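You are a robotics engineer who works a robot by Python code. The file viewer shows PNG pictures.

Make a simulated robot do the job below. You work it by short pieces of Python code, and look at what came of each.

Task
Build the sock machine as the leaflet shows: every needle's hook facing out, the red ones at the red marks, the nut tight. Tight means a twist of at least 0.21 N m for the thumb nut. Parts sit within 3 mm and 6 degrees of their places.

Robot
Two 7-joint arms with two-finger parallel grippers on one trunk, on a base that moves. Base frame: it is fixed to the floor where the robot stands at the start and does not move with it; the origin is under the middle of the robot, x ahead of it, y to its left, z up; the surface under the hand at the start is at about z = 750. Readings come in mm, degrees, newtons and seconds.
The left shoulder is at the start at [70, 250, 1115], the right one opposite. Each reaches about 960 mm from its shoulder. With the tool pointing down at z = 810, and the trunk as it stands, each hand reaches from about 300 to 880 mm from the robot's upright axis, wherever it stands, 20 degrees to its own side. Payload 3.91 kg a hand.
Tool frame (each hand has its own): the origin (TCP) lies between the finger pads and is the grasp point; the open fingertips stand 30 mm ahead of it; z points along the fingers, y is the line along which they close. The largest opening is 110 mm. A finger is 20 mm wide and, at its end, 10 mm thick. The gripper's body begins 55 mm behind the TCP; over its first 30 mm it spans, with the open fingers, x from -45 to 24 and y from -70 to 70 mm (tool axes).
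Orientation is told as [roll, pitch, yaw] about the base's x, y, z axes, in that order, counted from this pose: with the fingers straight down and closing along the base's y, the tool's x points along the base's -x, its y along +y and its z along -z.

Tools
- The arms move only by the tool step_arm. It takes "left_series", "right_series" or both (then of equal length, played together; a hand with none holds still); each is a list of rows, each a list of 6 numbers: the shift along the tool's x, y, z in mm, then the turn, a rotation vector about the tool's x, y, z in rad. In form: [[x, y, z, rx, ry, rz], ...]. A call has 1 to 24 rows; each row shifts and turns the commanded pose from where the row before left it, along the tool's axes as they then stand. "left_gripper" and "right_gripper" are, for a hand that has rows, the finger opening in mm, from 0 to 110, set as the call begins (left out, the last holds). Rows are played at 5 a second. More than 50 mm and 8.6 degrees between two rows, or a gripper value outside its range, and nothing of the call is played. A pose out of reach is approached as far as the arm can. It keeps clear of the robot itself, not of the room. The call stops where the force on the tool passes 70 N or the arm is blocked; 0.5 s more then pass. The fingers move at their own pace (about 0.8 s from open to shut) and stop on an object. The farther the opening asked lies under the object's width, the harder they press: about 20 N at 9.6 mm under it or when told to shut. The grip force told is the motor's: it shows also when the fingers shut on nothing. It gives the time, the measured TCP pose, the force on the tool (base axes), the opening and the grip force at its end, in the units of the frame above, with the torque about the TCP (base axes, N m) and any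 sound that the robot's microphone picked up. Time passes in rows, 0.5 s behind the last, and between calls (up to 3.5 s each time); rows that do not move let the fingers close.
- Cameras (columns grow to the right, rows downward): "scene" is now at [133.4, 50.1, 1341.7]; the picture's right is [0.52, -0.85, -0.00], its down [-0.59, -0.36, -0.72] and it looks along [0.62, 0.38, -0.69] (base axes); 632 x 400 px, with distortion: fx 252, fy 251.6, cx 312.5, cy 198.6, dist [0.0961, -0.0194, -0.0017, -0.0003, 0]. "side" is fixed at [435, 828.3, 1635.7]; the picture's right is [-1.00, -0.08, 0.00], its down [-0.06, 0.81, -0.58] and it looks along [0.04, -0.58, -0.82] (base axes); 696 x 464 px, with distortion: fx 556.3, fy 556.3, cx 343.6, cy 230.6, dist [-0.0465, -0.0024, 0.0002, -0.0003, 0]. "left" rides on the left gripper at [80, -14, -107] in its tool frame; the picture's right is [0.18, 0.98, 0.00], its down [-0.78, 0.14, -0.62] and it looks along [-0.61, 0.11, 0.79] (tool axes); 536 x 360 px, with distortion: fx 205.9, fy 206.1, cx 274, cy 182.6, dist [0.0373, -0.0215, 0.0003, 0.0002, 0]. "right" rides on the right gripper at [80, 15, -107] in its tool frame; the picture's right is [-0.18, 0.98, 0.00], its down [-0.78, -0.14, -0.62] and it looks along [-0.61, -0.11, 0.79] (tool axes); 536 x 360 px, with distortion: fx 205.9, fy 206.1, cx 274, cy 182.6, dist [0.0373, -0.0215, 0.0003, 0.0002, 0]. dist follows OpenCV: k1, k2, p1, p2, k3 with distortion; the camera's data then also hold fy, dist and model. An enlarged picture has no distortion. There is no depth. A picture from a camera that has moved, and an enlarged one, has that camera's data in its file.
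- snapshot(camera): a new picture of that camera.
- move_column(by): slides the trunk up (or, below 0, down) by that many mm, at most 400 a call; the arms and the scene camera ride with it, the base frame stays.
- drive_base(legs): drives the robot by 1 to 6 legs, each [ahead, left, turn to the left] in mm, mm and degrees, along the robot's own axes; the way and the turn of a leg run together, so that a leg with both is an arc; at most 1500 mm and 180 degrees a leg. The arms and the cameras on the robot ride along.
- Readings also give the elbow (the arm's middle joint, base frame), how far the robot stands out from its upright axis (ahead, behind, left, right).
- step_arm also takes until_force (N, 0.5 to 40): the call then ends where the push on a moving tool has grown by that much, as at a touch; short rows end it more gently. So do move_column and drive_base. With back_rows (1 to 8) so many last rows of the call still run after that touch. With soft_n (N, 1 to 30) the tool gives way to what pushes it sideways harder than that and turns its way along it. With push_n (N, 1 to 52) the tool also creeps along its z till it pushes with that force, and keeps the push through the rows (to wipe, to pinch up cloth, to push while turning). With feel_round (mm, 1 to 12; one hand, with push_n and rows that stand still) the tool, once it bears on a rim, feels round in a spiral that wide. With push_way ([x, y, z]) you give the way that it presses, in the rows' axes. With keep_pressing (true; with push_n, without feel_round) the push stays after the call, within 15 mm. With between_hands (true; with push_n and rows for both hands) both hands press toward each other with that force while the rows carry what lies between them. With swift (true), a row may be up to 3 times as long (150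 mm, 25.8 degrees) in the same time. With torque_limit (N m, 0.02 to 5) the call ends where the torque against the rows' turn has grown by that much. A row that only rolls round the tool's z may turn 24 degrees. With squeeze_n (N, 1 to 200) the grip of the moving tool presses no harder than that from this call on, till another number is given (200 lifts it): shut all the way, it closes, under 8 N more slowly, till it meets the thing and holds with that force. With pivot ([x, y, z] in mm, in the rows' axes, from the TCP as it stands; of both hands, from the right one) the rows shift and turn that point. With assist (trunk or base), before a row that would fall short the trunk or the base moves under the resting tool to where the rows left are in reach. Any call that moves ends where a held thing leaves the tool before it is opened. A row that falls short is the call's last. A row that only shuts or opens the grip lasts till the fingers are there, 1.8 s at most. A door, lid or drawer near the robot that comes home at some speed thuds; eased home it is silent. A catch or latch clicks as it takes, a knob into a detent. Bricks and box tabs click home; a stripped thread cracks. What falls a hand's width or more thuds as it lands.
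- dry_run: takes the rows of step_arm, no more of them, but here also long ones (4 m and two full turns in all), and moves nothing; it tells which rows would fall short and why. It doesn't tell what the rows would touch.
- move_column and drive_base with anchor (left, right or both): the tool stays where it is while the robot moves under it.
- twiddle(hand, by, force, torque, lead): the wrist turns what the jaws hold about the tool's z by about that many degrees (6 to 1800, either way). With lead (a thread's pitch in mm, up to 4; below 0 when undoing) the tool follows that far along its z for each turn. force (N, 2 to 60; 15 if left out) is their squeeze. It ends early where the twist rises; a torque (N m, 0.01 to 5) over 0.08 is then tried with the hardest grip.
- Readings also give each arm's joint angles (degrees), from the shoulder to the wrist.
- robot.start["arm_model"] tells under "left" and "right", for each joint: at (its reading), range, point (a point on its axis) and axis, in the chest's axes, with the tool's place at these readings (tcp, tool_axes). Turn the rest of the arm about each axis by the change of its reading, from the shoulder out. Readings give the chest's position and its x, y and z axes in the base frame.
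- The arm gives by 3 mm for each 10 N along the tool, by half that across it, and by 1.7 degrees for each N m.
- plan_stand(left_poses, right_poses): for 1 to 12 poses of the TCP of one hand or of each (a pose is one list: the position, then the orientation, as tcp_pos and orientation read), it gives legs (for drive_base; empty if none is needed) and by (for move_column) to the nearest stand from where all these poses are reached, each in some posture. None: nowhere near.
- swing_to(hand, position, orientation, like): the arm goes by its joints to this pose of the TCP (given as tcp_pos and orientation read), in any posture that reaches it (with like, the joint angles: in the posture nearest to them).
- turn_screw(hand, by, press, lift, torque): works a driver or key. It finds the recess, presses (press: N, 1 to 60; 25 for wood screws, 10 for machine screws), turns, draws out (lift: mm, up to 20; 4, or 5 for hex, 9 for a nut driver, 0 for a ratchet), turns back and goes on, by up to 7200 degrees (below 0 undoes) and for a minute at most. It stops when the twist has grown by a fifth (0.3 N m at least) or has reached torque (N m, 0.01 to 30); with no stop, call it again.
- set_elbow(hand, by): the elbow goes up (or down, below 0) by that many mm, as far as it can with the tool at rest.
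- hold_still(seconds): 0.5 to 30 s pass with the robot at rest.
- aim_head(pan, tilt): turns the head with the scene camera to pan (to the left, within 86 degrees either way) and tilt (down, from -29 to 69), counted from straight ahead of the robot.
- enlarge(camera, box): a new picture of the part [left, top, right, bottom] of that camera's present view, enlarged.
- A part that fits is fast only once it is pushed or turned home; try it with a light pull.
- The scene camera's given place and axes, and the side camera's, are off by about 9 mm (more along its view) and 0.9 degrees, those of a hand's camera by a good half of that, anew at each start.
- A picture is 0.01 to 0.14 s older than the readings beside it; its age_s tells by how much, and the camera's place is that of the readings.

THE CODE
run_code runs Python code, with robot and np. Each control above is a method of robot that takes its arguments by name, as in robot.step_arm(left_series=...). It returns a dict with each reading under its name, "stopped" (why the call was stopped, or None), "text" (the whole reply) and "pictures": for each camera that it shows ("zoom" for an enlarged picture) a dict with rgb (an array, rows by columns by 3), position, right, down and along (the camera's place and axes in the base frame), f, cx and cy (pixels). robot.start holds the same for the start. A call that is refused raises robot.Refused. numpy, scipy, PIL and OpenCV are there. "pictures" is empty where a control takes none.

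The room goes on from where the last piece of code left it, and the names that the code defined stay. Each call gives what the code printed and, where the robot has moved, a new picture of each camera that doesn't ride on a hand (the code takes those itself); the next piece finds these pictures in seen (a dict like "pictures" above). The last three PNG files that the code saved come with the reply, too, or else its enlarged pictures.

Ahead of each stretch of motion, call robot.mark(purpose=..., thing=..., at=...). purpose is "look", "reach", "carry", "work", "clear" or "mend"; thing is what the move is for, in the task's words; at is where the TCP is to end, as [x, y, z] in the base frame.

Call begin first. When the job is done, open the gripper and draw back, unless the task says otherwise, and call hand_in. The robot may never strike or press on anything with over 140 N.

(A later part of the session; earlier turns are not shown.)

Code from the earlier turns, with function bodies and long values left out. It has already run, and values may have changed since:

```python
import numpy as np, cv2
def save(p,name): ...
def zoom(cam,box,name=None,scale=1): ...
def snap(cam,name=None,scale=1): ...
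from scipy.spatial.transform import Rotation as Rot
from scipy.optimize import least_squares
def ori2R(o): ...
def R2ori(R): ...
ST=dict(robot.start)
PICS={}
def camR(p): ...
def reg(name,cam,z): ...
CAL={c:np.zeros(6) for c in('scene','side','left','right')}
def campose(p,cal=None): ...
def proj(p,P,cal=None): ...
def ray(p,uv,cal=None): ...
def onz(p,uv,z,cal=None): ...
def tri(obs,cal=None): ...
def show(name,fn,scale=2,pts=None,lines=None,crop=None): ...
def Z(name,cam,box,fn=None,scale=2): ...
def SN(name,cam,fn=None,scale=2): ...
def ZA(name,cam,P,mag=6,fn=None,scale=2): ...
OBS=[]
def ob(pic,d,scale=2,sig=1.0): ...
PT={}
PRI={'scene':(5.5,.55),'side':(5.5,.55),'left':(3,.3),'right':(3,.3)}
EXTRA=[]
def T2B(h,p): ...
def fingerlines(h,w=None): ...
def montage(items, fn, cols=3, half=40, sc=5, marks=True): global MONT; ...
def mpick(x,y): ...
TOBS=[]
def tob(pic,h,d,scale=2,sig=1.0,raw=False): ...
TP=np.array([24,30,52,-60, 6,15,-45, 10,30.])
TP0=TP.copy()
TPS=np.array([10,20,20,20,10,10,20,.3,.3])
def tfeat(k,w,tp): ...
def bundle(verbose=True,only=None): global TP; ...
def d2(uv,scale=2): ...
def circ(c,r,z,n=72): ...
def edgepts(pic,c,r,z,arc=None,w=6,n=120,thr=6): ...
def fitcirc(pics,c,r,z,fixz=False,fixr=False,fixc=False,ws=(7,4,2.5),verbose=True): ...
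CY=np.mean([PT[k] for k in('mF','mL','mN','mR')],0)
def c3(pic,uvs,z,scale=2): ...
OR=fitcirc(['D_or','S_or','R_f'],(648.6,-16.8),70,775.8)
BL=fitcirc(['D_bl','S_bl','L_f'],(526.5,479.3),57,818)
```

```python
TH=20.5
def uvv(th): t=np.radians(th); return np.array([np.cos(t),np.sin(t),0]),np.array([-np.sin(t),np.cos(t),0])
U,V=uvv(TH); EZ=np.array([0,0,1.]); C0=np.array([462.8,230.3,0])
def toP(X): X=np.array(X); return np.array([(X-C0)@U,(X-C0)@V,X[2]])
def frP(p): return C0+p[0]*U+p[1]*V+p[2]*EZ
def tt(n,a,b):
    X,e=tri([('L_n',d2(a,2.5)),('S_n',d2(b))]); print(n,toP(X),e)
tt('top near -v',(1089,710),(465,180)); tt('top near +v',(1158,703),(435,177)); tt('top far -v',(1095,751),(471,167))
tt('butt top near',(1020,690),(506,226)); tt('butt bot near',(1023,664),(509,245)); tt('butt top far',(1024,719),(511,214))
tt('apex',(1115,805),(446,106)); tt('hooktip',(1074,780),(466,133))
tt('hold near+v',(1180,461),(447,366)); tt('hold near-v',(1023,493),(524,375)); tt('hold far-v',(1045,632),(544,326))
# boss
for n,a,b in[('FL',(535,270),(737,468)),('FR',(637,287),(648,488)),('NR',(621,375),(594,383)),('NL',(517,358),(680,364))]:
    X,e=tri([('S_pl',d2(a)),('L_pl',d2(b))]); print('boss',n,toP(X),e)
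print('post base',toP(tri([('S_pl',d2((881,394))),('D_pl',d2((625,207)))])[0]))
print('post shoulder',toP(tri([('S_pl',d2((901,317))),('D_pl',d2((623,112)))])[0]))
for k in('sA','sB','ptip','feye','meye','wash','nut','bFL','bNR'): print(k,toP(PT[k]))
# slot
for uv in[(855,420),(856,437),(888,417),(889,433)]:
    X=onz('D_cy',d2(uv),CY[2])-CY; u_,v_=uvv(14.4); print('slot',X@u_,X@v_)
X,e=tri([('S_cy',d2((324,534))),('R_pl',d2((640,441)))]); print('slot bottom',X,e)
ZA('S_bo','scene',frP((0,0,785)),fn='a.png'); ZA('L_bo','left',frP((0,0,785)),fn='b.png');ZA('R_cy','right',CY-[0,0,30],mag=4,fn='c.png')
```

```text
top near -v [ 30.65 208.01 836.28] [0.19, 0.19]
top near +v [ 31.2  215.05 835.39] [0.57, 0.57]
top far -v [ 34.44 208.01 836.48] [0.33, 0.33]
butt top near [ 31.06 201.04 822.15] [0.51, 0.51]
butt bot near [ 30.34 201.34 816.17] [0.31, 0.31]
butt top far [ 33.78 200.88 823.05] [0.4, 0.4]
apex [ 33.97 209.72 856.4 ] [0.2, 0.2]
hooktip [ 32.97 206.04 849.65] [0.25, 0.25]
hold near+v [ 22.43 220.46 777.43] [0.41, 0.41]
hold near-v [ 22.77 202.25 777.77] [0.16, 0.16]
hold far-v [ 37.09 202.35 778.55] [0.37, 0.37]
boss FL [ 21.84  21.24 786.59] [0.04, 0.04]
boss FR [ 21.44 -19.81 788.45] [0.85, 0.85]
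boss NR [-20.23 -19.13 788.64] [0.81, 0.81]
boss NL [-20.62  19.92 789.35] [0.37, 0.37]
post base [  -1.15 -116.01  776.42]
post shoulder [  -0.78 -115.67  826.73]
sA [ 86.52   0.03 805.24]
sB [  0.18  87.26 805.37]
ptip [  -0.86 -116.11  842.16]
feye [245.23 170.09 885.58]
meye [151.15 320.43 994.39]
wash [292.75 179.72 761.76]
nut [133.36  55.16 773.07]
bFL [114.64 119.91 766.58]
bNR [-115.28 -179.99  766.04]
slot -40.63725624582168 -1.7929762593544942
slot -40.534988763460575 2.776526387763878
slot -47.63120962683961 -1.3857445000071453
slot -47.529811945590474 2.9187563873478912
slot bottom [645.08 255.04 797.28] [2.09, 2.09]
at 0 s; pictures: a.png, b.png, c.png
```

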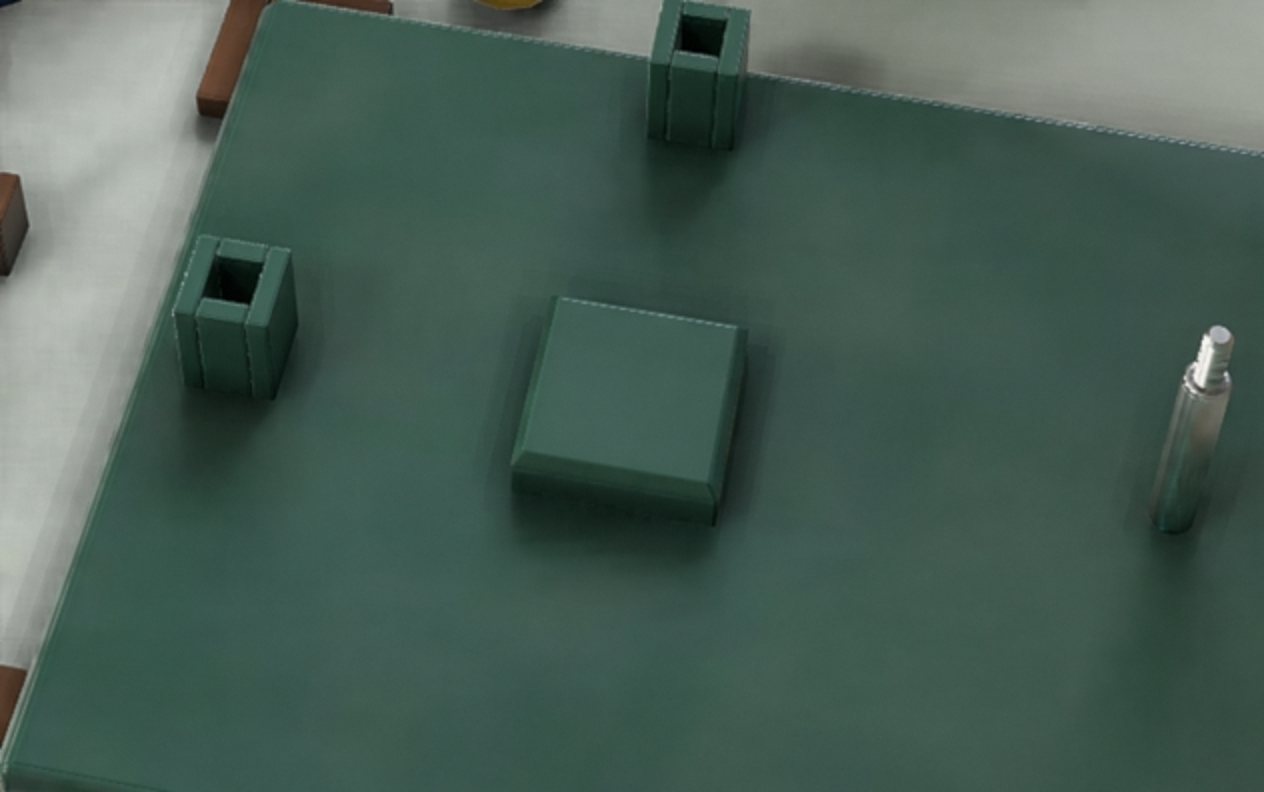

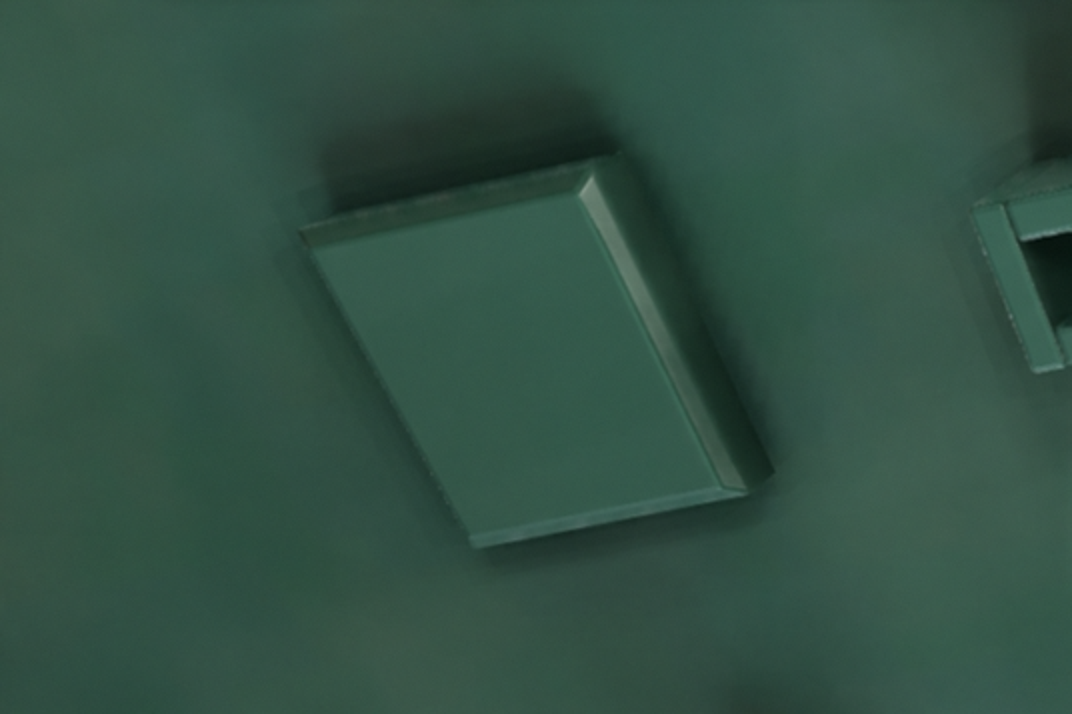

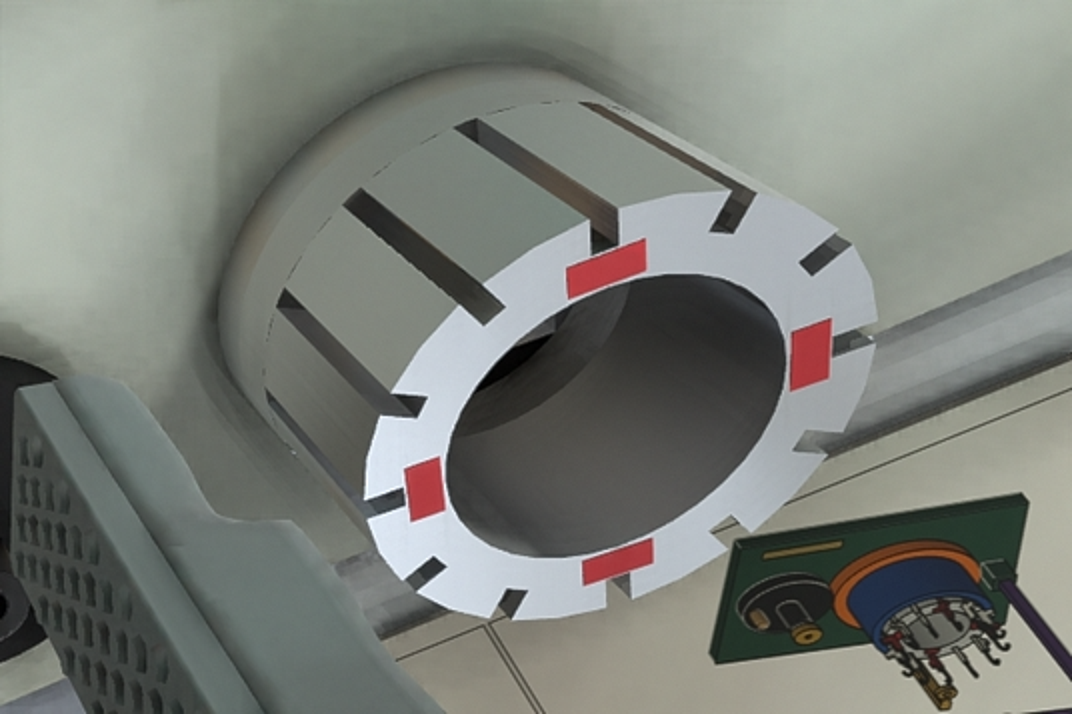

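```python
for n,a,b in[('TL',(285,84),(10,340)),('TR',(415,93),(26,113)),('BL',(281,171),(183,384)),('BR',(396,186),(163,194))]:
    X,e=tri([('S0',a),('D0',b)]); print('leaflet',n,X,toP(X),e)
from scipy.spatial.transform import Slerp
def yawR(y,roll=0,pitch=0): return ori2R([roll,pitch,y])
def meas(h): return np.array(ST[h+'_tcp_pos'],float),ori2R(ST[h+'_orientation'])
CMD={h:meas(h) for h in('left','right')}
def rows_of(start,poses):
    p,R=start; out=[]
    for q,Q in poses:
        out.append([float(x) for x in np.r_[R.T@(q-p),Rot.from_matrix(R.T@Q).as_rotvec()]]); p,R=q,Q
    return out
def path(start,wps,yaw=None,R1=None,n=None,vmax=44,amax=7.8,rnd=40,rot=(0,1),ease=True):
    """poses along a rounded polyline; the turn is spread over the part rot of its length. yaw: signed turn about the vertical"""
    p0,R0=start; P=[np.array(p0,float)]+[np.array(w,float) for w in wps]; pts=[P[0]]
    for i in range(1,len(P)-1):
        a,b,c=P[i-1],P[i],P[i+1]; la,lc=np.linalg.norm(a-b),np.linalg.norm(c-b)
        r=rnd[i-1] if np.ndim(rnd) else rnd
        ra=min(r,la*(.5 if i>1 else 1)); rc=min(r,lc*(.5 if i<len(P)-2 else 1))
        A=b+(a-b)/la*ra; Cc=b+(c-b)/lc*rc
        for t in np.linspace(0,1,16): pts.append((1-t)**2*A+2*t*(1-t)*b+t*t*Cc)
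    pts.append(P[-1]); pts=np.array(pts); s=np.r_[0,np.cumsum(np.linalg.norm(np.diff(pts,axis=0),axis=1))]; L=max(s[-1],1e-6)
    if R1 is None: R1=Rot.from_euler('z',yaw or 0,degrees=True).as_matrix()@R0
    if yaw is None: yaw=(R2ori(R1)[2]-R2ori(R0)[2]+180)%360-180
    Rz=lambda a:Rot.from_euler('z',a,degrees=True).as_matrix()
    rest=Rot.from_matrix((Rz(yaw)@R0).T@R1).as_rotvec(); ang=abs(yaw)+np.degrees(np.linalg.norm(rest))
    f=np.linspace(0,1,801); g=np.clip((f-rot[0])/(rot[1]-rot[0]),0,1)
    cost=np.r_[0,np.cumsum(np.maximum(np.diff(f)*L/vmax,np.diff(g)*ang/amax))]; T=cost[-1]
    if n is None: n=int(np.ceil(T+(1.5 if ease and T>1.5 else 0)-1e-6)) or 1
    w=np.ones(n)
    if ease and n>=4 and n-1.3>=T: w[[0,-1]]=.5,.35; w[-2]=.85
    cs=np.cumsum(w)/w.sum()*T; out=[]
    for c in cs:
        ff=np.interp(c,cost,f); gg=np.interp(ff,f,g)
        out.append((np.array([np.interp(ff*L,s,pts[:,k]) for k in range(3)]),Rz(yaw*gg)@R0@Rot.from_rotvec(rest*gg).as_matrix()))
    return out
def upd(r):
    for k,v in r.items():
        if k not in('pictures',): ST[k]=v
LOG=[]
def brief(r,hs=('left','right')):
    s='t %.1f'%r['time']+(' STOP '+str(r['stopped']) if r['stopped'] else '')
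    for h in hs:
        s+='\n %s p %s o %s F %s T %s w %s g %s cmd-err %s j %s elb %s'%(h[0],r[h+'_tcp_pos'],r[h+'_orientation'],r[h+'_wrist_force'],r[h+'_wrist_torque'],r[h+'_gripper_width'],r[h+'_grasp_force'],np.array(r[h+'_tcp_pos'])-CMD[h][0],np.round(r[h+'_joint angles']).astype(int).tolist(),np.round(r[h+'_elbow']).astype(int).tolist())
    ex=[l for l in r['text'].split('\n') if not l.startswith(('time','left_','right_','trunk travel','robot x','stands out','chest','head pan')) or 'mean' in l]
    print(s,*ex,sep='\n ')
def go(left=None,right=None,lg=None,rg=None,quiet=False,**kw):
    seq={h:p for h,p in(('left',left),('right',right)) if p is not None}; n=max(len(p) for p in seq.values())
    for h in seq: seq[h]=list(seq[h])+[seq[h][-1]]*(n-len(seq[h]))
    k=int(np.ceil(n/24)); cuts=np.linspace(0,n,k+1).round().astype(int)
    for a,b in zip(cuts[:-1],cuts[1:]):
        args=dict(kw)
        for h in seq: args[h+'_series']=rows_of(CMD[h],seq[h][a:b])
        if a==0:
            if lg is not None: args['left_gripper']=lg
            if rg is not None: args['right_gripper']=rg
        r=robot.step_arm(**args); upd(r); LOG.append(r)
        for h in seq: CMD[h]=seq[h][b-1]
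        if r['stopped']: break
    if not quiet or r['stopped']: brief(r,list(seq))
    if r['stopped']:
        for h in seq: CMD[h]=meas(h)
    return r
def dry(left=None,right=None,start=None):
    seq={h:p for h,p in(('left',left),('right',right)) if p is not None}
    r=robot.dry_run(**{h+'_series':rows_of(CMD[h],p) for h,p in seq.items()}); return r
r=dry(left=[(np.array([696,270,900.]),yawR(14.4)),(np.array([696,270,834.]),yawR(14.4)),(np.array([463,230,852.]),yawR(20.5)),(np.array([463,230,930.]),yawR(20.5))])
print({k:v for k,v in r.items() if k!='pictures'})
```

```text
leaflet TL [ 859.01  593.55 1011.58] [ 498.33  201.49 1011.58] [2.88, 2.88]
leaflet TR [1007.92  200.73 1011.58] [ 500.24 -218.6  1011.58] [0.18, 0.18]
leaflet BL [721.2  539.28 753.13] [350.24 198.92 753.13] [1.52, 1.52]
leaflet BR [860.79 148.66 754.3 ] [ 344.2  -215.85  754.3 ] [3.61, 3.61]
{'stopped': None, 'text': 'every row is in reach', 'every row is in reach': ''}
at 0 s; pictures: scene, side
```

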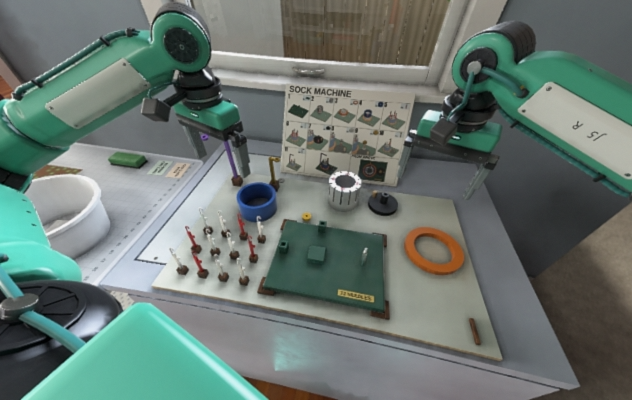

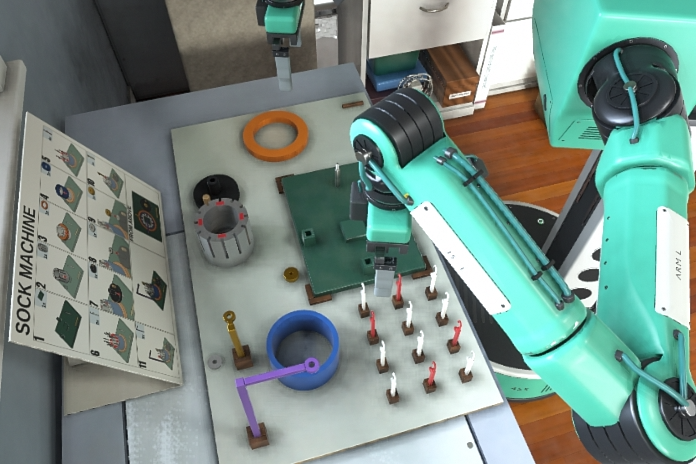

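```python
robot.mark(purpose='reach',thing='grey needle cylinder',at=[696,270,834])
go(left=path(CMD['left'],[(696,270.2,960),(696,270.2,892)],R1=yawR(14.4),rnd=60))
SN('L1','left'); ZA('L1c','left',CY,mag=2.2); 
show('L1c','a.png',2.5,pts=[PT[k] for k in('mF','mL','mN','mR')],lines=[circ(CY,48,CY[2])])
show('L1','b.png',2.5,pts=[PT[k] for k in('nut','hub','sA','wash')])
```

```text
t 3.5
 l p [695.0, 267.5, 893.8] o [0.3, 0.1, 14.4] F [0.3, -0.6, 0.0] T [0.0, 0.02, 0.01] w 110.1 g 0.1 cmd-err [-1.  -2.7  1.8] j [78, 38, -74, 79, 79, -96, 53] elb [390, 482, 1054]
 left joints allow a turn about the tool's z of: [220.0, -120.0]
at 3 s; pictures: scene, side, a.png, b.png
```

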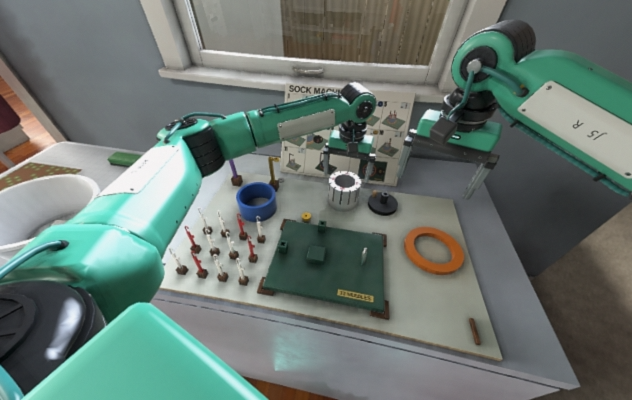

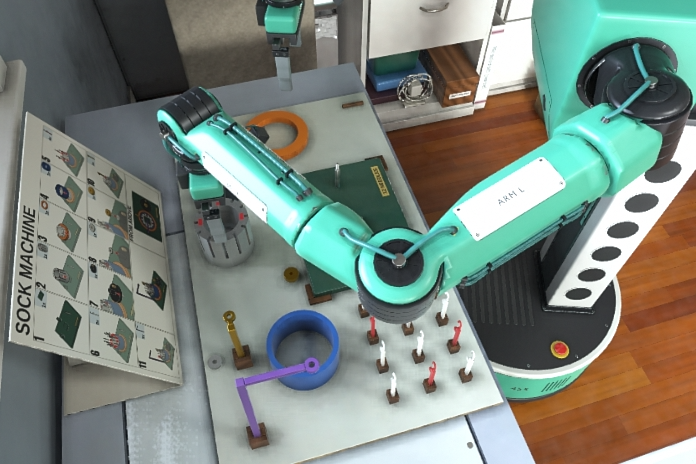

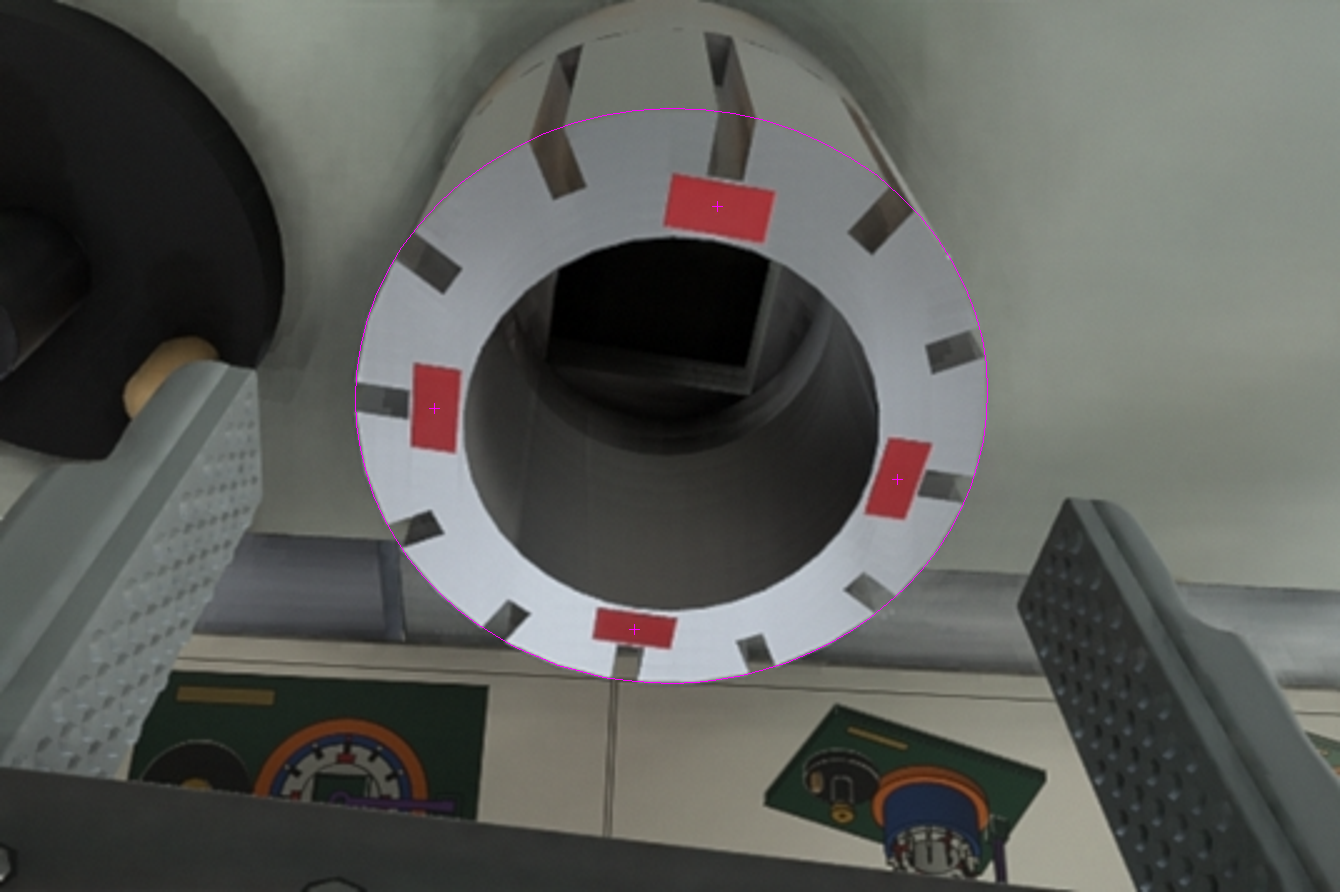

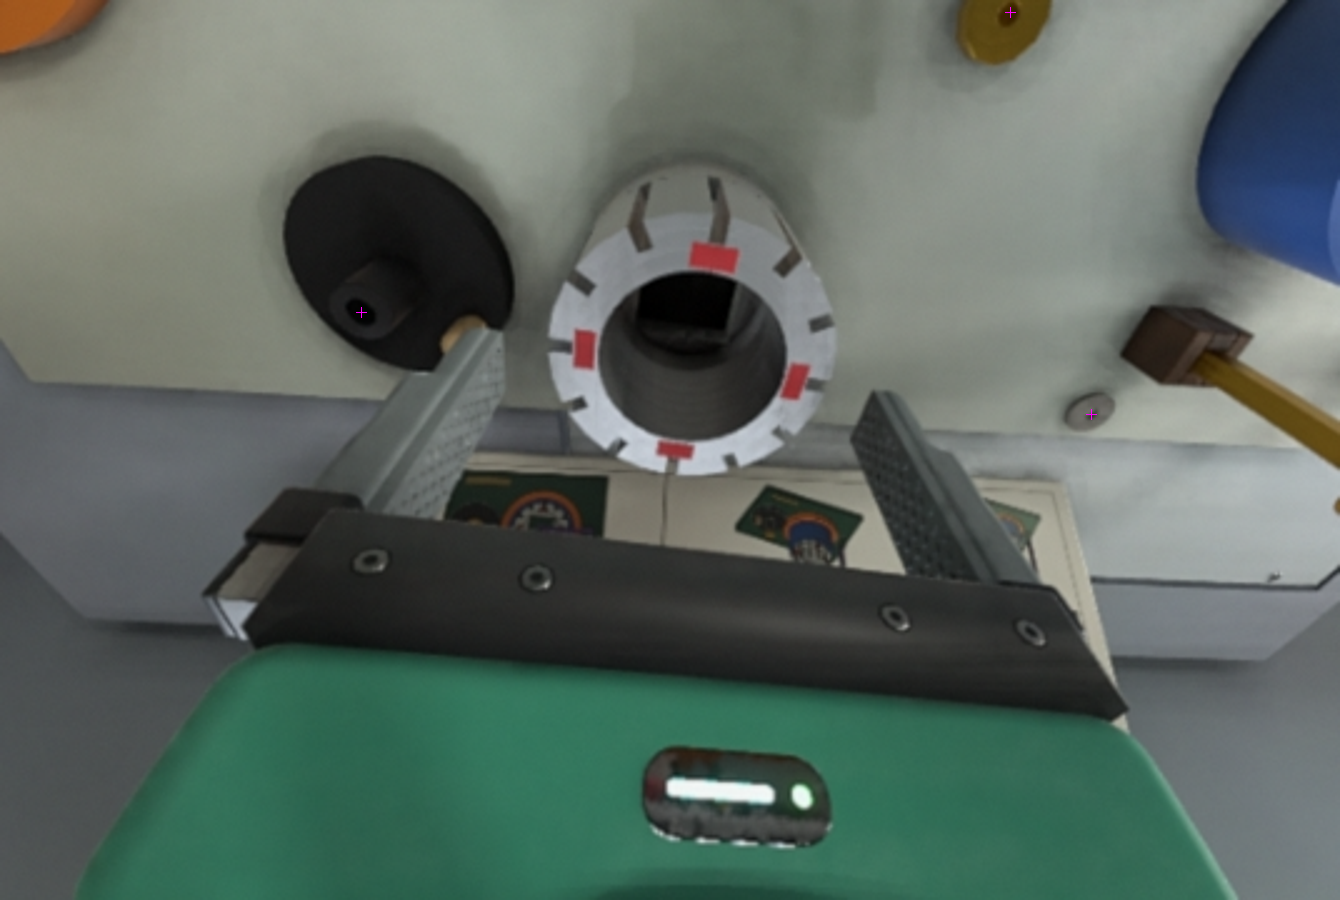

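```python
r=robot.snapshot(camera='left'); print(r.keys()); print(r['text'])
p=r['pictures']['left']; t,Rt=meas('left'); print(Rt.T@(p['position']-t), Rt.T@(PICS['L0']['position']-PICS['L0']['tcp']), PICS['L0']['Rt'].T@(PICS['L0']['position']-PICS['L0']['tcp']), PICS['R0']['Rt'].T@(PICS['R0']['position']-PICS['R0']['tcp']))
print(Rot.from_matrix((Rt.T@camR(p)).T@(PICS['L0']['Rt'].T@camR(PICS['L0']))).as_rotvec(degrees=True))
def redblob(pic,P,rad=None):
    p=PICS[pic]; im=p['rgb'].astype(float); m=(im[...,0]-im[...,1]>35).astype(np.uint8)
    n,lab,st,ce=cv2.connectedComponentsWithStats(m); uv=proj(pic,P); ok=[i for i in range(1,n) if st[i,4]>30]
    i=min(ok,key=lambda i:np.linalg.norm(ce[i]-uv))
    # perspective-true centre: mean of the back-projected outline
    ys,xs=np.nonzero(lab==i); o,R=campose(p); D=np.c_[(xs-p['cx'])/p['f'],(ys-p['cy'])/p['f'],np.ones(len(xs))]@R.T
    tt=(P[2]-o[2])/D[:,2]; X=o+D*tt[:,None]; w=abs(tt)**3; Xc=(X*w[:,None]).sum(0)/w.sum()
    return proj(pic,Xc),Xc
def rob(k,pic,uv,sig=1.):
    for o in list(OBS):
        if o[0]==k and o[1]==pic: OBS.remove(o)
    OBS.append((k,pic,tuple(uv),sig))
for k in('mF','mL','mN','mR'):
    for pn in('L1c','R_cy','D_cy'):
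        uv,X=redblob(pn,PT[k]); print(k,pn,X-PT[k]); rob(k,pn,uv)
Z('D_pl2','side',[300,140,416,217],'a.png')
it=[]
for k in('wash','hub','nut'):
    ZA('L1'+k,'left',PT[k]); it.append(('L1'+k,proj('L1'+k,PT[k])))
it.append(('R_wa',proj('R_wa',PT['wash'])))
montage(it,'b.png',cols=2,half=70,sc=3)
```

```text
dict_keys(['stopped', 'text', 'taken', 'pictures'])
taken
[  80.92  -13.08 -108.73] [  81.64    6.61 -108.22] [  80.59  -14.59 -108.23] [  79.76   15.35 -107.49]
[-0.08  0.25  0.07]
mF L1c [-0.06  0.    0.  ]
mF R_cy [0.47 0.21 0.  ]
mF D_cy [-0.   -0.04  0.  ]
mL L1c [ 0.04 -0.1  -0.  ]
mL R_cy [ 0.52  0.2  -0.  ]
mL D_cy [ 0.15 -0.17 -0.  ]
mN L1c [0.2  0.25 0.  ]
mN R_cy [0.62 0.4  0.  ]
mN D_cy [ 0.12 -0.04  0.  ]
mR L1c [ 0.06  0.2  -0.  ]
mR R_cy [ 0.53  0.25 -0.  ]
mR D_cy [ 0.12  0.09 -0.  ]
at 3 s; pictures: a.png, b.png
```

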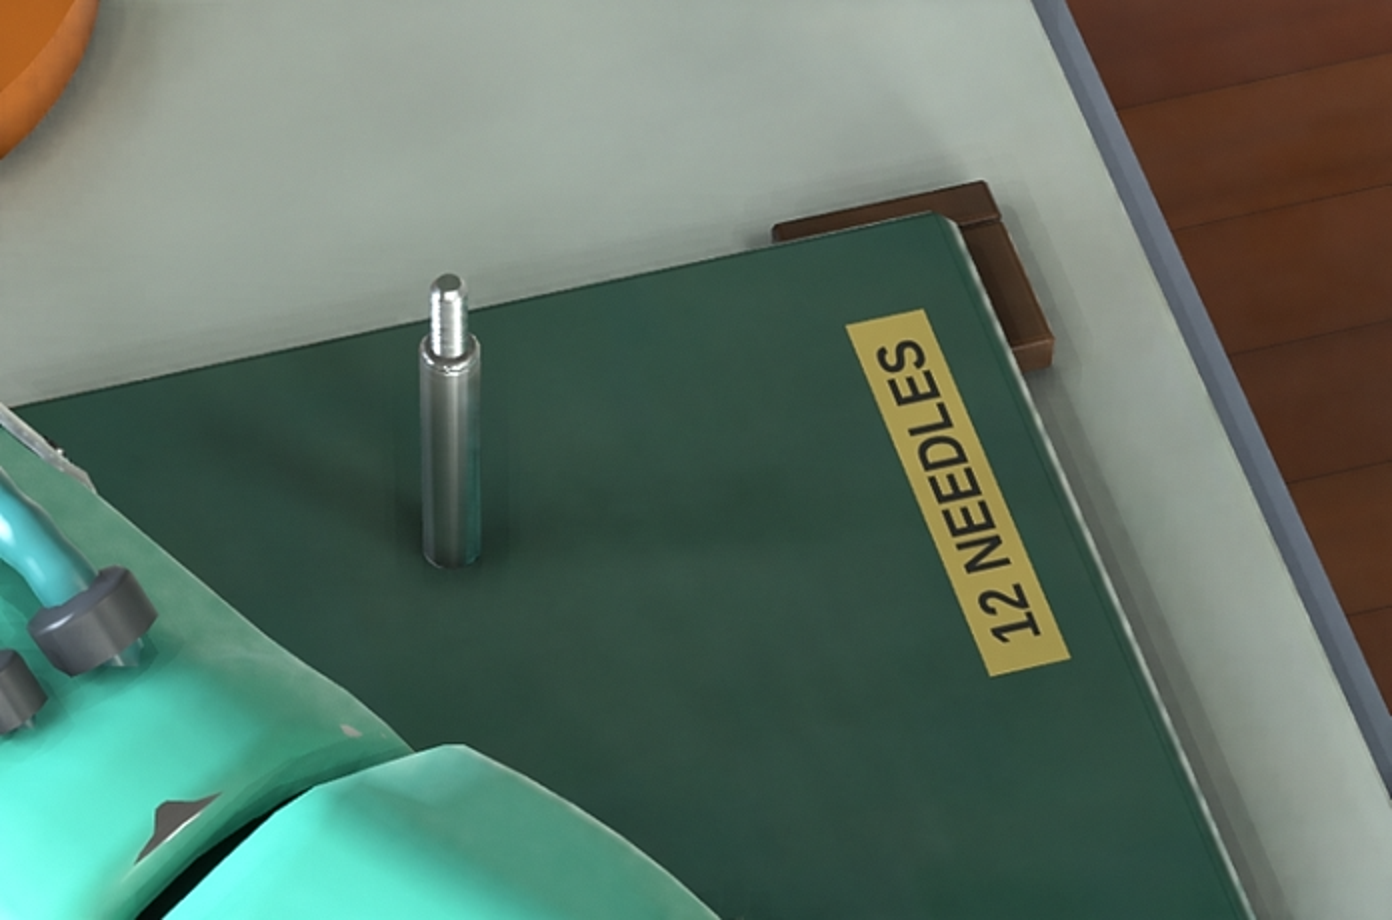

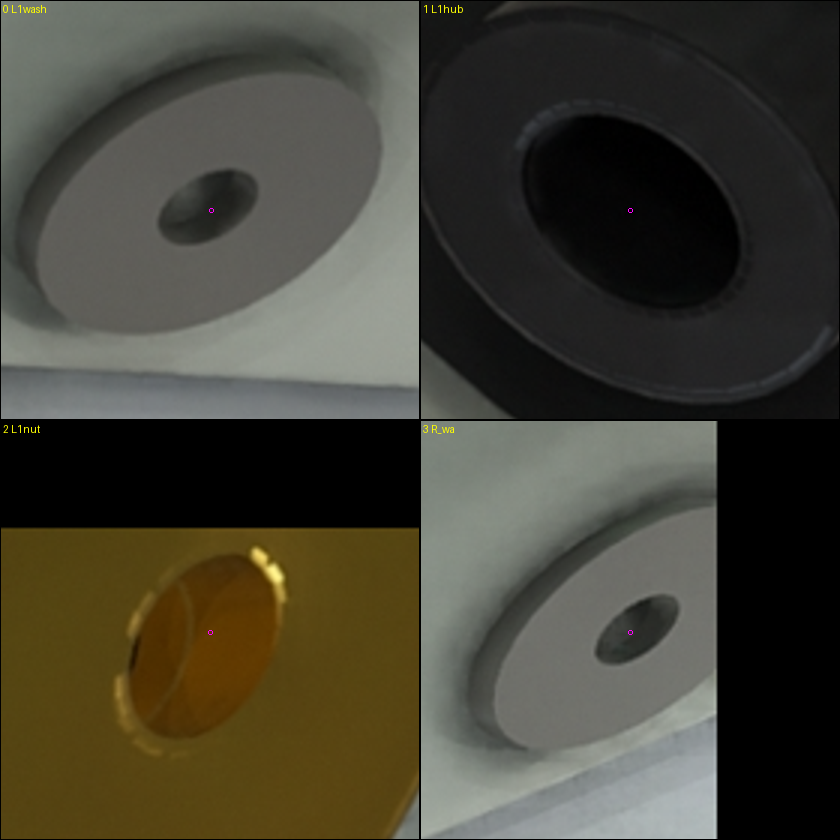

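```python
def mob(d,sig=1.5):
    for k,xy in d:
        pn,uv=mpick(*xy); rob(k,pn,uv,sig)
mob([('wash',(208,206.5)),('hub',(632,211)),('nut',(204,645)),('wash',(637,629))],2)
ob('D_pl2',dict(lTL=(990,676),lBL=(1071,658),lTR=(845,325),lBR=(923,309),ptip=(449,283),bNR=(986,181)))
SAMP={'left':[],'right':[]}
def samp(h,p):
    t,Rt=p['tcp'],p['Rt']; SAMP[h].append(np.r_[Rt.T@(np.array(p['position'])-t),Rot.from_matrix(NR0[h].T@Rt.T@camR(p)).as_rotvec()])
NR0={'left':PICS['L0']['Rt'].T@camR(PICS['L0']),'right':PICS['R0']['Rt'].T@camR(PICS['R0'])}
samp('left',PICS['L0']);samp('left',PICS['L1']);samp('right',PICS['R0'])
NOM={h:np.mean(SAMP[h],0) for h in SAMP}
def toolpose(p,nom=None):
    if isinstance(p,str): p=PICS[p]
    h=p['cam']; n=(nom or NOM)[h]; Rt=camR(p)@(NR0[h]@Rot.from_rotvec(n[3:]).as_matrix()).T
    return np.array(p['position'])-Rt@n[:3],Rt
TOBS=[(k,'L0' if t[1]>300 else 'R0',w,pic,uv,sg) for k,t,Rt,w,pic,uv,sg in TOBS]
STATED={'left':np.array([80,-14,-107.]),'right':np.array([80,15,-107.])}
POFF={}
def bundle(verbose=True,only=None):
    global TP
    names=sorted({o[0] for o in OBS}); names=[n for n in names if sum(o[0]==n for o in OBS)>=2]
    obs=[o for o in OBS if o[0] in names]
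    cams=list(CAL); nc0=6*len(cams); nc1=nc0+len(TP); nc=nc1+12
    x0=np.concatenate([CAL[c] for c in cams]+[TP,NOM['left'],NOM['right']]+[tri([(o[1],o[2]) for o in obs if o[0]==n])[0] for n in names])
    idx={n:i for i,n in enumerate(names)}
    bypic={}
    for o in obs: bypic.setdefault(o[1],[]).append(o)
    tb={}
    for o in TOBS: tb.setdefault((o[1],o[3]),[]).append(o)
    def res(x):
        cal={c:x[6*i:6*i+6] for i,c in enumerate(cams)}; P=x[nc:].reshape(-1,3); tp=x[nc0:nc1]; nom={'left':x[nc1:nc1+6],'right':x[nc1+6:nc]}; r=[]
        for pic,os_ in bypic.items():
            uv=proj(pic,P[[idx[o[0]] for o in os_]],cal)
            r.append(((uv-np.array([o[2] for o in os_]))/np.array([o[3] for o in os_])[:,None]).ravel())
        for (hp,pic),os_ in tb.items():
            t,Rt=toolpose(hp,nom); uv=proj(pic,np.array([t+Rt@tfeat(o[0],o[2],tp) for o in os_]),cal)
            r.append(((uv-np.array([o[4] for o in os_]))/np.array([o[5] for o in os_])[:,None]).ravel())
        for c in cams: r+= [cal[c][:3]/PRI[c][0],np.degrees(cal[c][3:])/PRI[c][1]]
        for h in nom:
            m=np.mean(SAMP[h],0); q=np.sqrt(len(SAMP[h])); r+=[(nom[h][:3]-m[:3])/.6*q,np.degrees(nom[h][3:]-m[3:])/.12*q,(nom[h][:3]-STATED[h])/.35]
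        r.append((tp-TP0)/TPS)
        D={n:P[idx[n]] for n in names}
        for f in EXTRA: r.append(np.atleast_1d(f(D,cal)))
        return np.concatenate(r)
    s=least_squares(res,x0,x_scale='jac',loss='soft_l1',f_scale=2.)
    cov=np.linalg.inv(s.jac.T@s.jac); sd=np.sqrt(np.diag(cov)); TP=s.x[nc0:nc1]; NOM['left']=s.x[nc1:nc1+6]; NOM['right']=s.x[nc1+6:nc]
    for i,c in enumerate(cams):
        CAL[c]=s.x[6*i:6*i+6]
        if verbose: print(c,CAL[c][:3],np.degrees(CAL[c][3:]),'sd',sd[6*i:6*i+3],np.degrees(sd[6*i+3:6*i+6]))
    for n in names:
        PT[n]=s.x[nc+3*idx[n]:nc+3*idx[n]+3]
        if verbose and (only is None or n in only): print(n,PT[n],'sd',sd[nc+3*idx[n]:nc+3*idx[n]+3],' '.join('%s:%.1f'%(o[1],np.linalg.norm(proj(o[1],PT[n])-o[2])) for o in obs if o[0]==n))
    if verbose:
        print('TP',TP,'NOM',{h:(NOM[h][:3],np.degrees(NOM[h][3:])) for h in NOM})
        print(' '.join('%s:%.1f'%(pic,np.linalg.norm(proj(pic,toolpose(hp)[0]+toolpose(hp)[1]@tfeat(k,w,TP))-uv)) for k,hp,w,pic,uv,sg in TOBS))
EXTRA=[lambda D,c:np.array([D['sA'][2]-D['sB'][2],D['bFL'][2]-D['bNR'][2],D['bFR'][2]-D['bNL'][2],D['bFR'][2]-D['bFL'][2],D['mF'][2]-D['mN'][2],D['mL'][2]-D['mR'][2]])/.5]
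bundle()
for n in('L0','L1','R0'): t,Rt=toolpose(n); print(n,t,R2ori(Rt),PICS[n]['tcp'])
```

```text
scene [-0.21 -4.62  8.69] [-0.64  0.44 -0.5 ] sd [0.87 0.82 0.65] [0.08 0.08 0.06]
side [ 3.55  5.24 -0.55] [-0.04 -0.23 -0.12] sd [0.86 1.42 1.07] [0.09 0.06 0.06]
left [-0.96 -0.91  1.1 ] [-0.27 -0.31  0.28] sd [0.32 0.47 0.49] [0.1  0.05 0.07]
right [ 0.6  -2.12 -7.32] [ 0.11 -0.15 -0.11] sd [0.37 0.51 0.51] [0.1  0.07 0.09]
bFL [528.34 382.28 767.52] sd [0.63 0.6  0.83] S_pl:0.4 D_pl:0.5 L_pl:1.3 D_bl:0.9
bFR [633.   101.55 767.52] sd [0.6  0.61 0.83] S_pl:0.1 D_pl:0.7 L_pl:0.4 R_pl:1.3 D_cy:0.6
bNL [313.05 301.08 767.78] sd [0.73 0.86 0.9 ] S_pl:1.8 D_pl:1.5
bNR [417.11  21.88 767.51] sd [0.58 0.76 0.85] S_pl:0.8 L_pl:0.7 D_pl2:0.7
feye [632.66 474.81 886.49] sd [0.69 0.67 1.1 ] D_bl:0.1 S_bl:0.2
hub [743.83 153.08 810.06] sd [0.59 0.45 0.9 ] S_cy:0.4 D_cy:0.5 R_pl:0.6 L1hub:0.8
lBL [398.73 137.15 777.52] sd [0.55 0.7  0.97] S_pl:0.2 L_pl:0.6 D_pl2:0.4
lBR [426.65  62.47 778.16] sd [0.56 0.73 0.98] S_pl:0.2 L_pl:0.1 D_pl2:0.1
lTL [411.93 142.06 777.71] sd [0.55 0.7  0.98] S_pl:0.3 L_pl:0.4 D_pl2:0.3
lTR [439.93  67.   777.94] sd [0.56 0.73 0.98] S_pl:0.2 L_pl:0.6 D_pl2:0.3
mF [731.1  278.93 844.94] sd [0.5  0.41 0.73] S_cy:0.1 R_pl:0.4 S_bl:0.3 L1c:0.1 R_cy:0.3 D_cy:0.1
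mL [687.07 304.89 844.91] sd [0.45 0.42 0.72] S_cy:0.0 R_pl:0.4 S_bl:0.1 L1c:0.3 R_cy:0.4 D_cy:0.1
mN [661.07 260.87 844.91] sd [0.42 0.38 0.72] S_cy:0.3 R_pl:0.5 S_bl:0.6 L1c:0.2 R_cy:0.6 D_cy:0.1
mR [705.1  234.87 844.95] sd [0.47 0.37 0.73] S_cy:0.3 R_pl:0.1 S_bl:0.3 L1c:0.3 R_cy:0.4 D_cy:0.1
meye [491.81 582.28 995.31] sd [0.6  0.66 0.95] D_bl:0.7 S_bl:1.1
nut [568.7  328.3  773.83] sd [0.47 0.46 0.71] S_pl:0.3 D_pl:0.4 L_pl:0.6 R_pl:0.2 D_cy:0.5 S_bl:0.4 L1nut:0.6
ptip [502.74 121.2  842.86] sd [0.45 0.54 0.8 ] S_pl:1.3 D_pl:0.0 L_pl:0.3 R_pl:0.9 D_pl2:0.2
sA [543.95 260.41 806.03] sd [0.52 0.47 0.76] S_pl:0.1 D_pl:0.6 L_pl:0.6 R_pl:0.2 S_cy:0.2 S_bl:0.4
sB [432.63 311.71 806.09] sd [0.62 0.62 0.83] S_pl:0.9 D_pl:0.8 L_pl:0.2
wash [673.85 500.43 762.62] sd [0.57 0.69 0.89] D_bl:0.1 S_bl:0.3 L1wash:0.4 R_wa:0.5
TP [ 22.92  25.05  45.71 -62.06   5.49  17.11 -47.16   9.84  30.  ] NOM {'left': (array([  80.38,  -13.89, -107.41]), array([ 0.  , -0.11, -0.04])), 'right': (array([  79.92,   15.1 , -107.2 ]), array([ 0.02,  0.01, -0.06]))}
L_f:0.6 L_f:0.8 L_f:0.2 L_f:0.1 R_f:0.5 R_f:0.3 R_f:0.2 R_f:0.4 S_lf:0.6 S_lf:0.1 S_lf:0.1 S_lf:0.7 S_lf:0.3 S_lf:0.3 S_rf:0.4 S_rf:0.3 S_rf:0.4 S_rf:0.5 D_rf:0.3 D_rf:0.6 D_rf:0.6 D_rf:0.6 D_rf:0.4 D_rf:0.4 D_pl:0.3 D_pl:0.2 left_tip-1:0.6 left_tip-1:4.6 left_tip1:0.6 left_tip1:0.6 right_tip-1:0.7 right_tip-1:3.3 right_tip1:1.3 right_tip1:2.3
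L0 [ 411.36  431.35 1050.63] [0.01 0.12 0.03] [ 411.6  431.8 1049.8]
L1 [694.29 267.76 895.01] [ 0.15  0.15 14.34] [695.  267.5 893.8]
R0 [ 587.8    50.22 1041.42] [-0.08  0.07  0.05] [ 587.6   50.  1041.1]
at 3 s; pictures: none, as the robot has not moved
```

```python
NS=[0]
def sync(h,s=True):
    NS[0]+=1; p=SN('_s',h); CMD[h]=toolpose(p)
    if s and np.linalg.norm(CMD[h][0]-p['tcp'])<4: samp(h,p)
    return CMD[h]
def grip(h,w,n=1,**kw):
    return go(**{h:[CMD[h]]*n,h[0]+'g':w},**kw)
def tp(h): t,R=toolpose(SN('_s',h)); return t,R2ori(R)
CY=np.mean([PT[k] for k in('mF','mL','mN','mR')],0)
def ang4(P):  # F,L,N,R
    a=P[0]-P[2]; b=P[1]-P[3]; return (np.degrees(np.arctan2(a[1],a[0]))+np.degrees(np.arctan2(b[1],b[0]))-90)/2
CYA=ang4([PT[k] for k in('mF','mL','mN','mR')]); print(CY,CYA)
sync('left',False)
go(left=path(CMD['left'],[(CY[0],CY[1],872),(CY[0],CY[1],835)],R1=yawR(CYA),vmax=20,rnd=10))
print(tp('left'))
grip('left',0)
print(tp('left'))
```

```text
[696.09 269.89 844.93] 14.447921868185311
t 4.8
 l p [697.3, 270.3, 832.5] o [0.0, -0.4, 14.3] F [-0.1, -0.9, -0.5] T [0.01, 0.02, 0.01] w 110.1 g 0.0 cmd-err [ 1.21  0.41 -2.5 ] j [73, 38, -75, 77, 76, -91, 52] elb [389, 479, 1022]
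 left joints allow a turn about the tool's z of: [220.0, -120.0]
(array([697.48, 270.47, 833.6 ]), array([-0.05, -0.3 , 14.38]))
t 5.7
 l p [695.7, 271.7, 832.6] o [0.1, -0.3, 14.3] F [-0.6, -0.2, 0.7] T [-0.25, -0.12, -0.01] w 95.8 g 19.5 cmd-err [-0.39  1.81 -2.4 ] j [73, 38, -75, 77, 76, -91, 52] elb [389, 479, 1022]
 left_mean force: [-0.49, -0.45, 0.35]
 right_mean force: [0.06, -0.12, -0.36]
 left joints allow a turn about the tool's z of: [220.0, -120.0]
(array([696.7 , 270.63, 833.62]), array([ 0.02, -0.09, 14.33]))
at 6 s; pictures: scene, side
```

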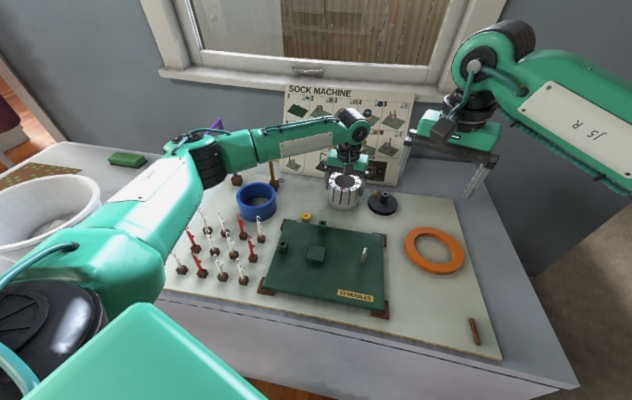

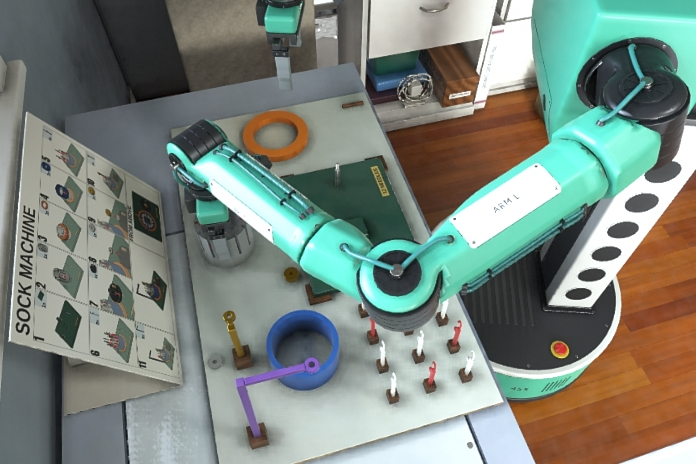

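```python
ob('S_bo',dict(oFL=(560,297),oFR=(737,326),oNR=(710,482),oNL=(524,452)),sig=1.5)
ob('L_bo',dict(oFL=(722,486),oFR=(471,534),oNR=(313,250),oNL=(579,195)),sig=2)
bundle(False)
BO=np.array([PT[k] for k in('oFL','oFR','oNR','oNL')]); print(BO,BO.mean(0))
a=PT['bFL']-PT['bNL']+PT['bFR']-PT['bNR']; b=PT['bFL']-PT['bFR']+PT['bNL']-PT['bNR']; c=PT['sB']-PT['ptip']
print(np.degrees(np.arctan2(a[1],a[0])),np.degrees(np.arctan2(b[1],b[0]))-90,np.degrees(np.arctan2(c[1],c[0]))-90)
for k in('sA','sB','ptip'): print(k,toP(PT[k]))
print(toP(BO.mean(0)))
Z('L2','left',[130,20,430,221]); 
P=[redblob('L2',PT[k])[1] for k in('mF','mL','mN','mR')]; print(np.array(P),np.mean(P,0),ang4(P))
show('L2','a.png',2,pts=[PT[k] for k in('mF','mL','mN','mR')])
ZA('S2','scene',CY-[0,0,30],fn='b.png')
```

```text
[[474.7  255.74 790.05]
 [487.96 218.85 790.67]
 [451.55 204.9  790.  ]
 [438.06 241.83 789.36]] [463.07 230.33 790.02]
20.460512049590992 20.441178677485112 20.205579050110885
sA [ 86.54  -0.22 806.05]
sB [  0.22  86.83 806.11]
ptip [  -0.82 -116.17  842.86]
[  0.26  -0.07 790.02]
[[704.22 235.58 844.95]
 [686.31 305.14 844.92]
 [660.68 261.45 844.92]
 [704.21 235.58 844.96]] [688.85 259.44 844.94] -8.14060333296095
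at 6 s; pictures: a.png, b.png
```

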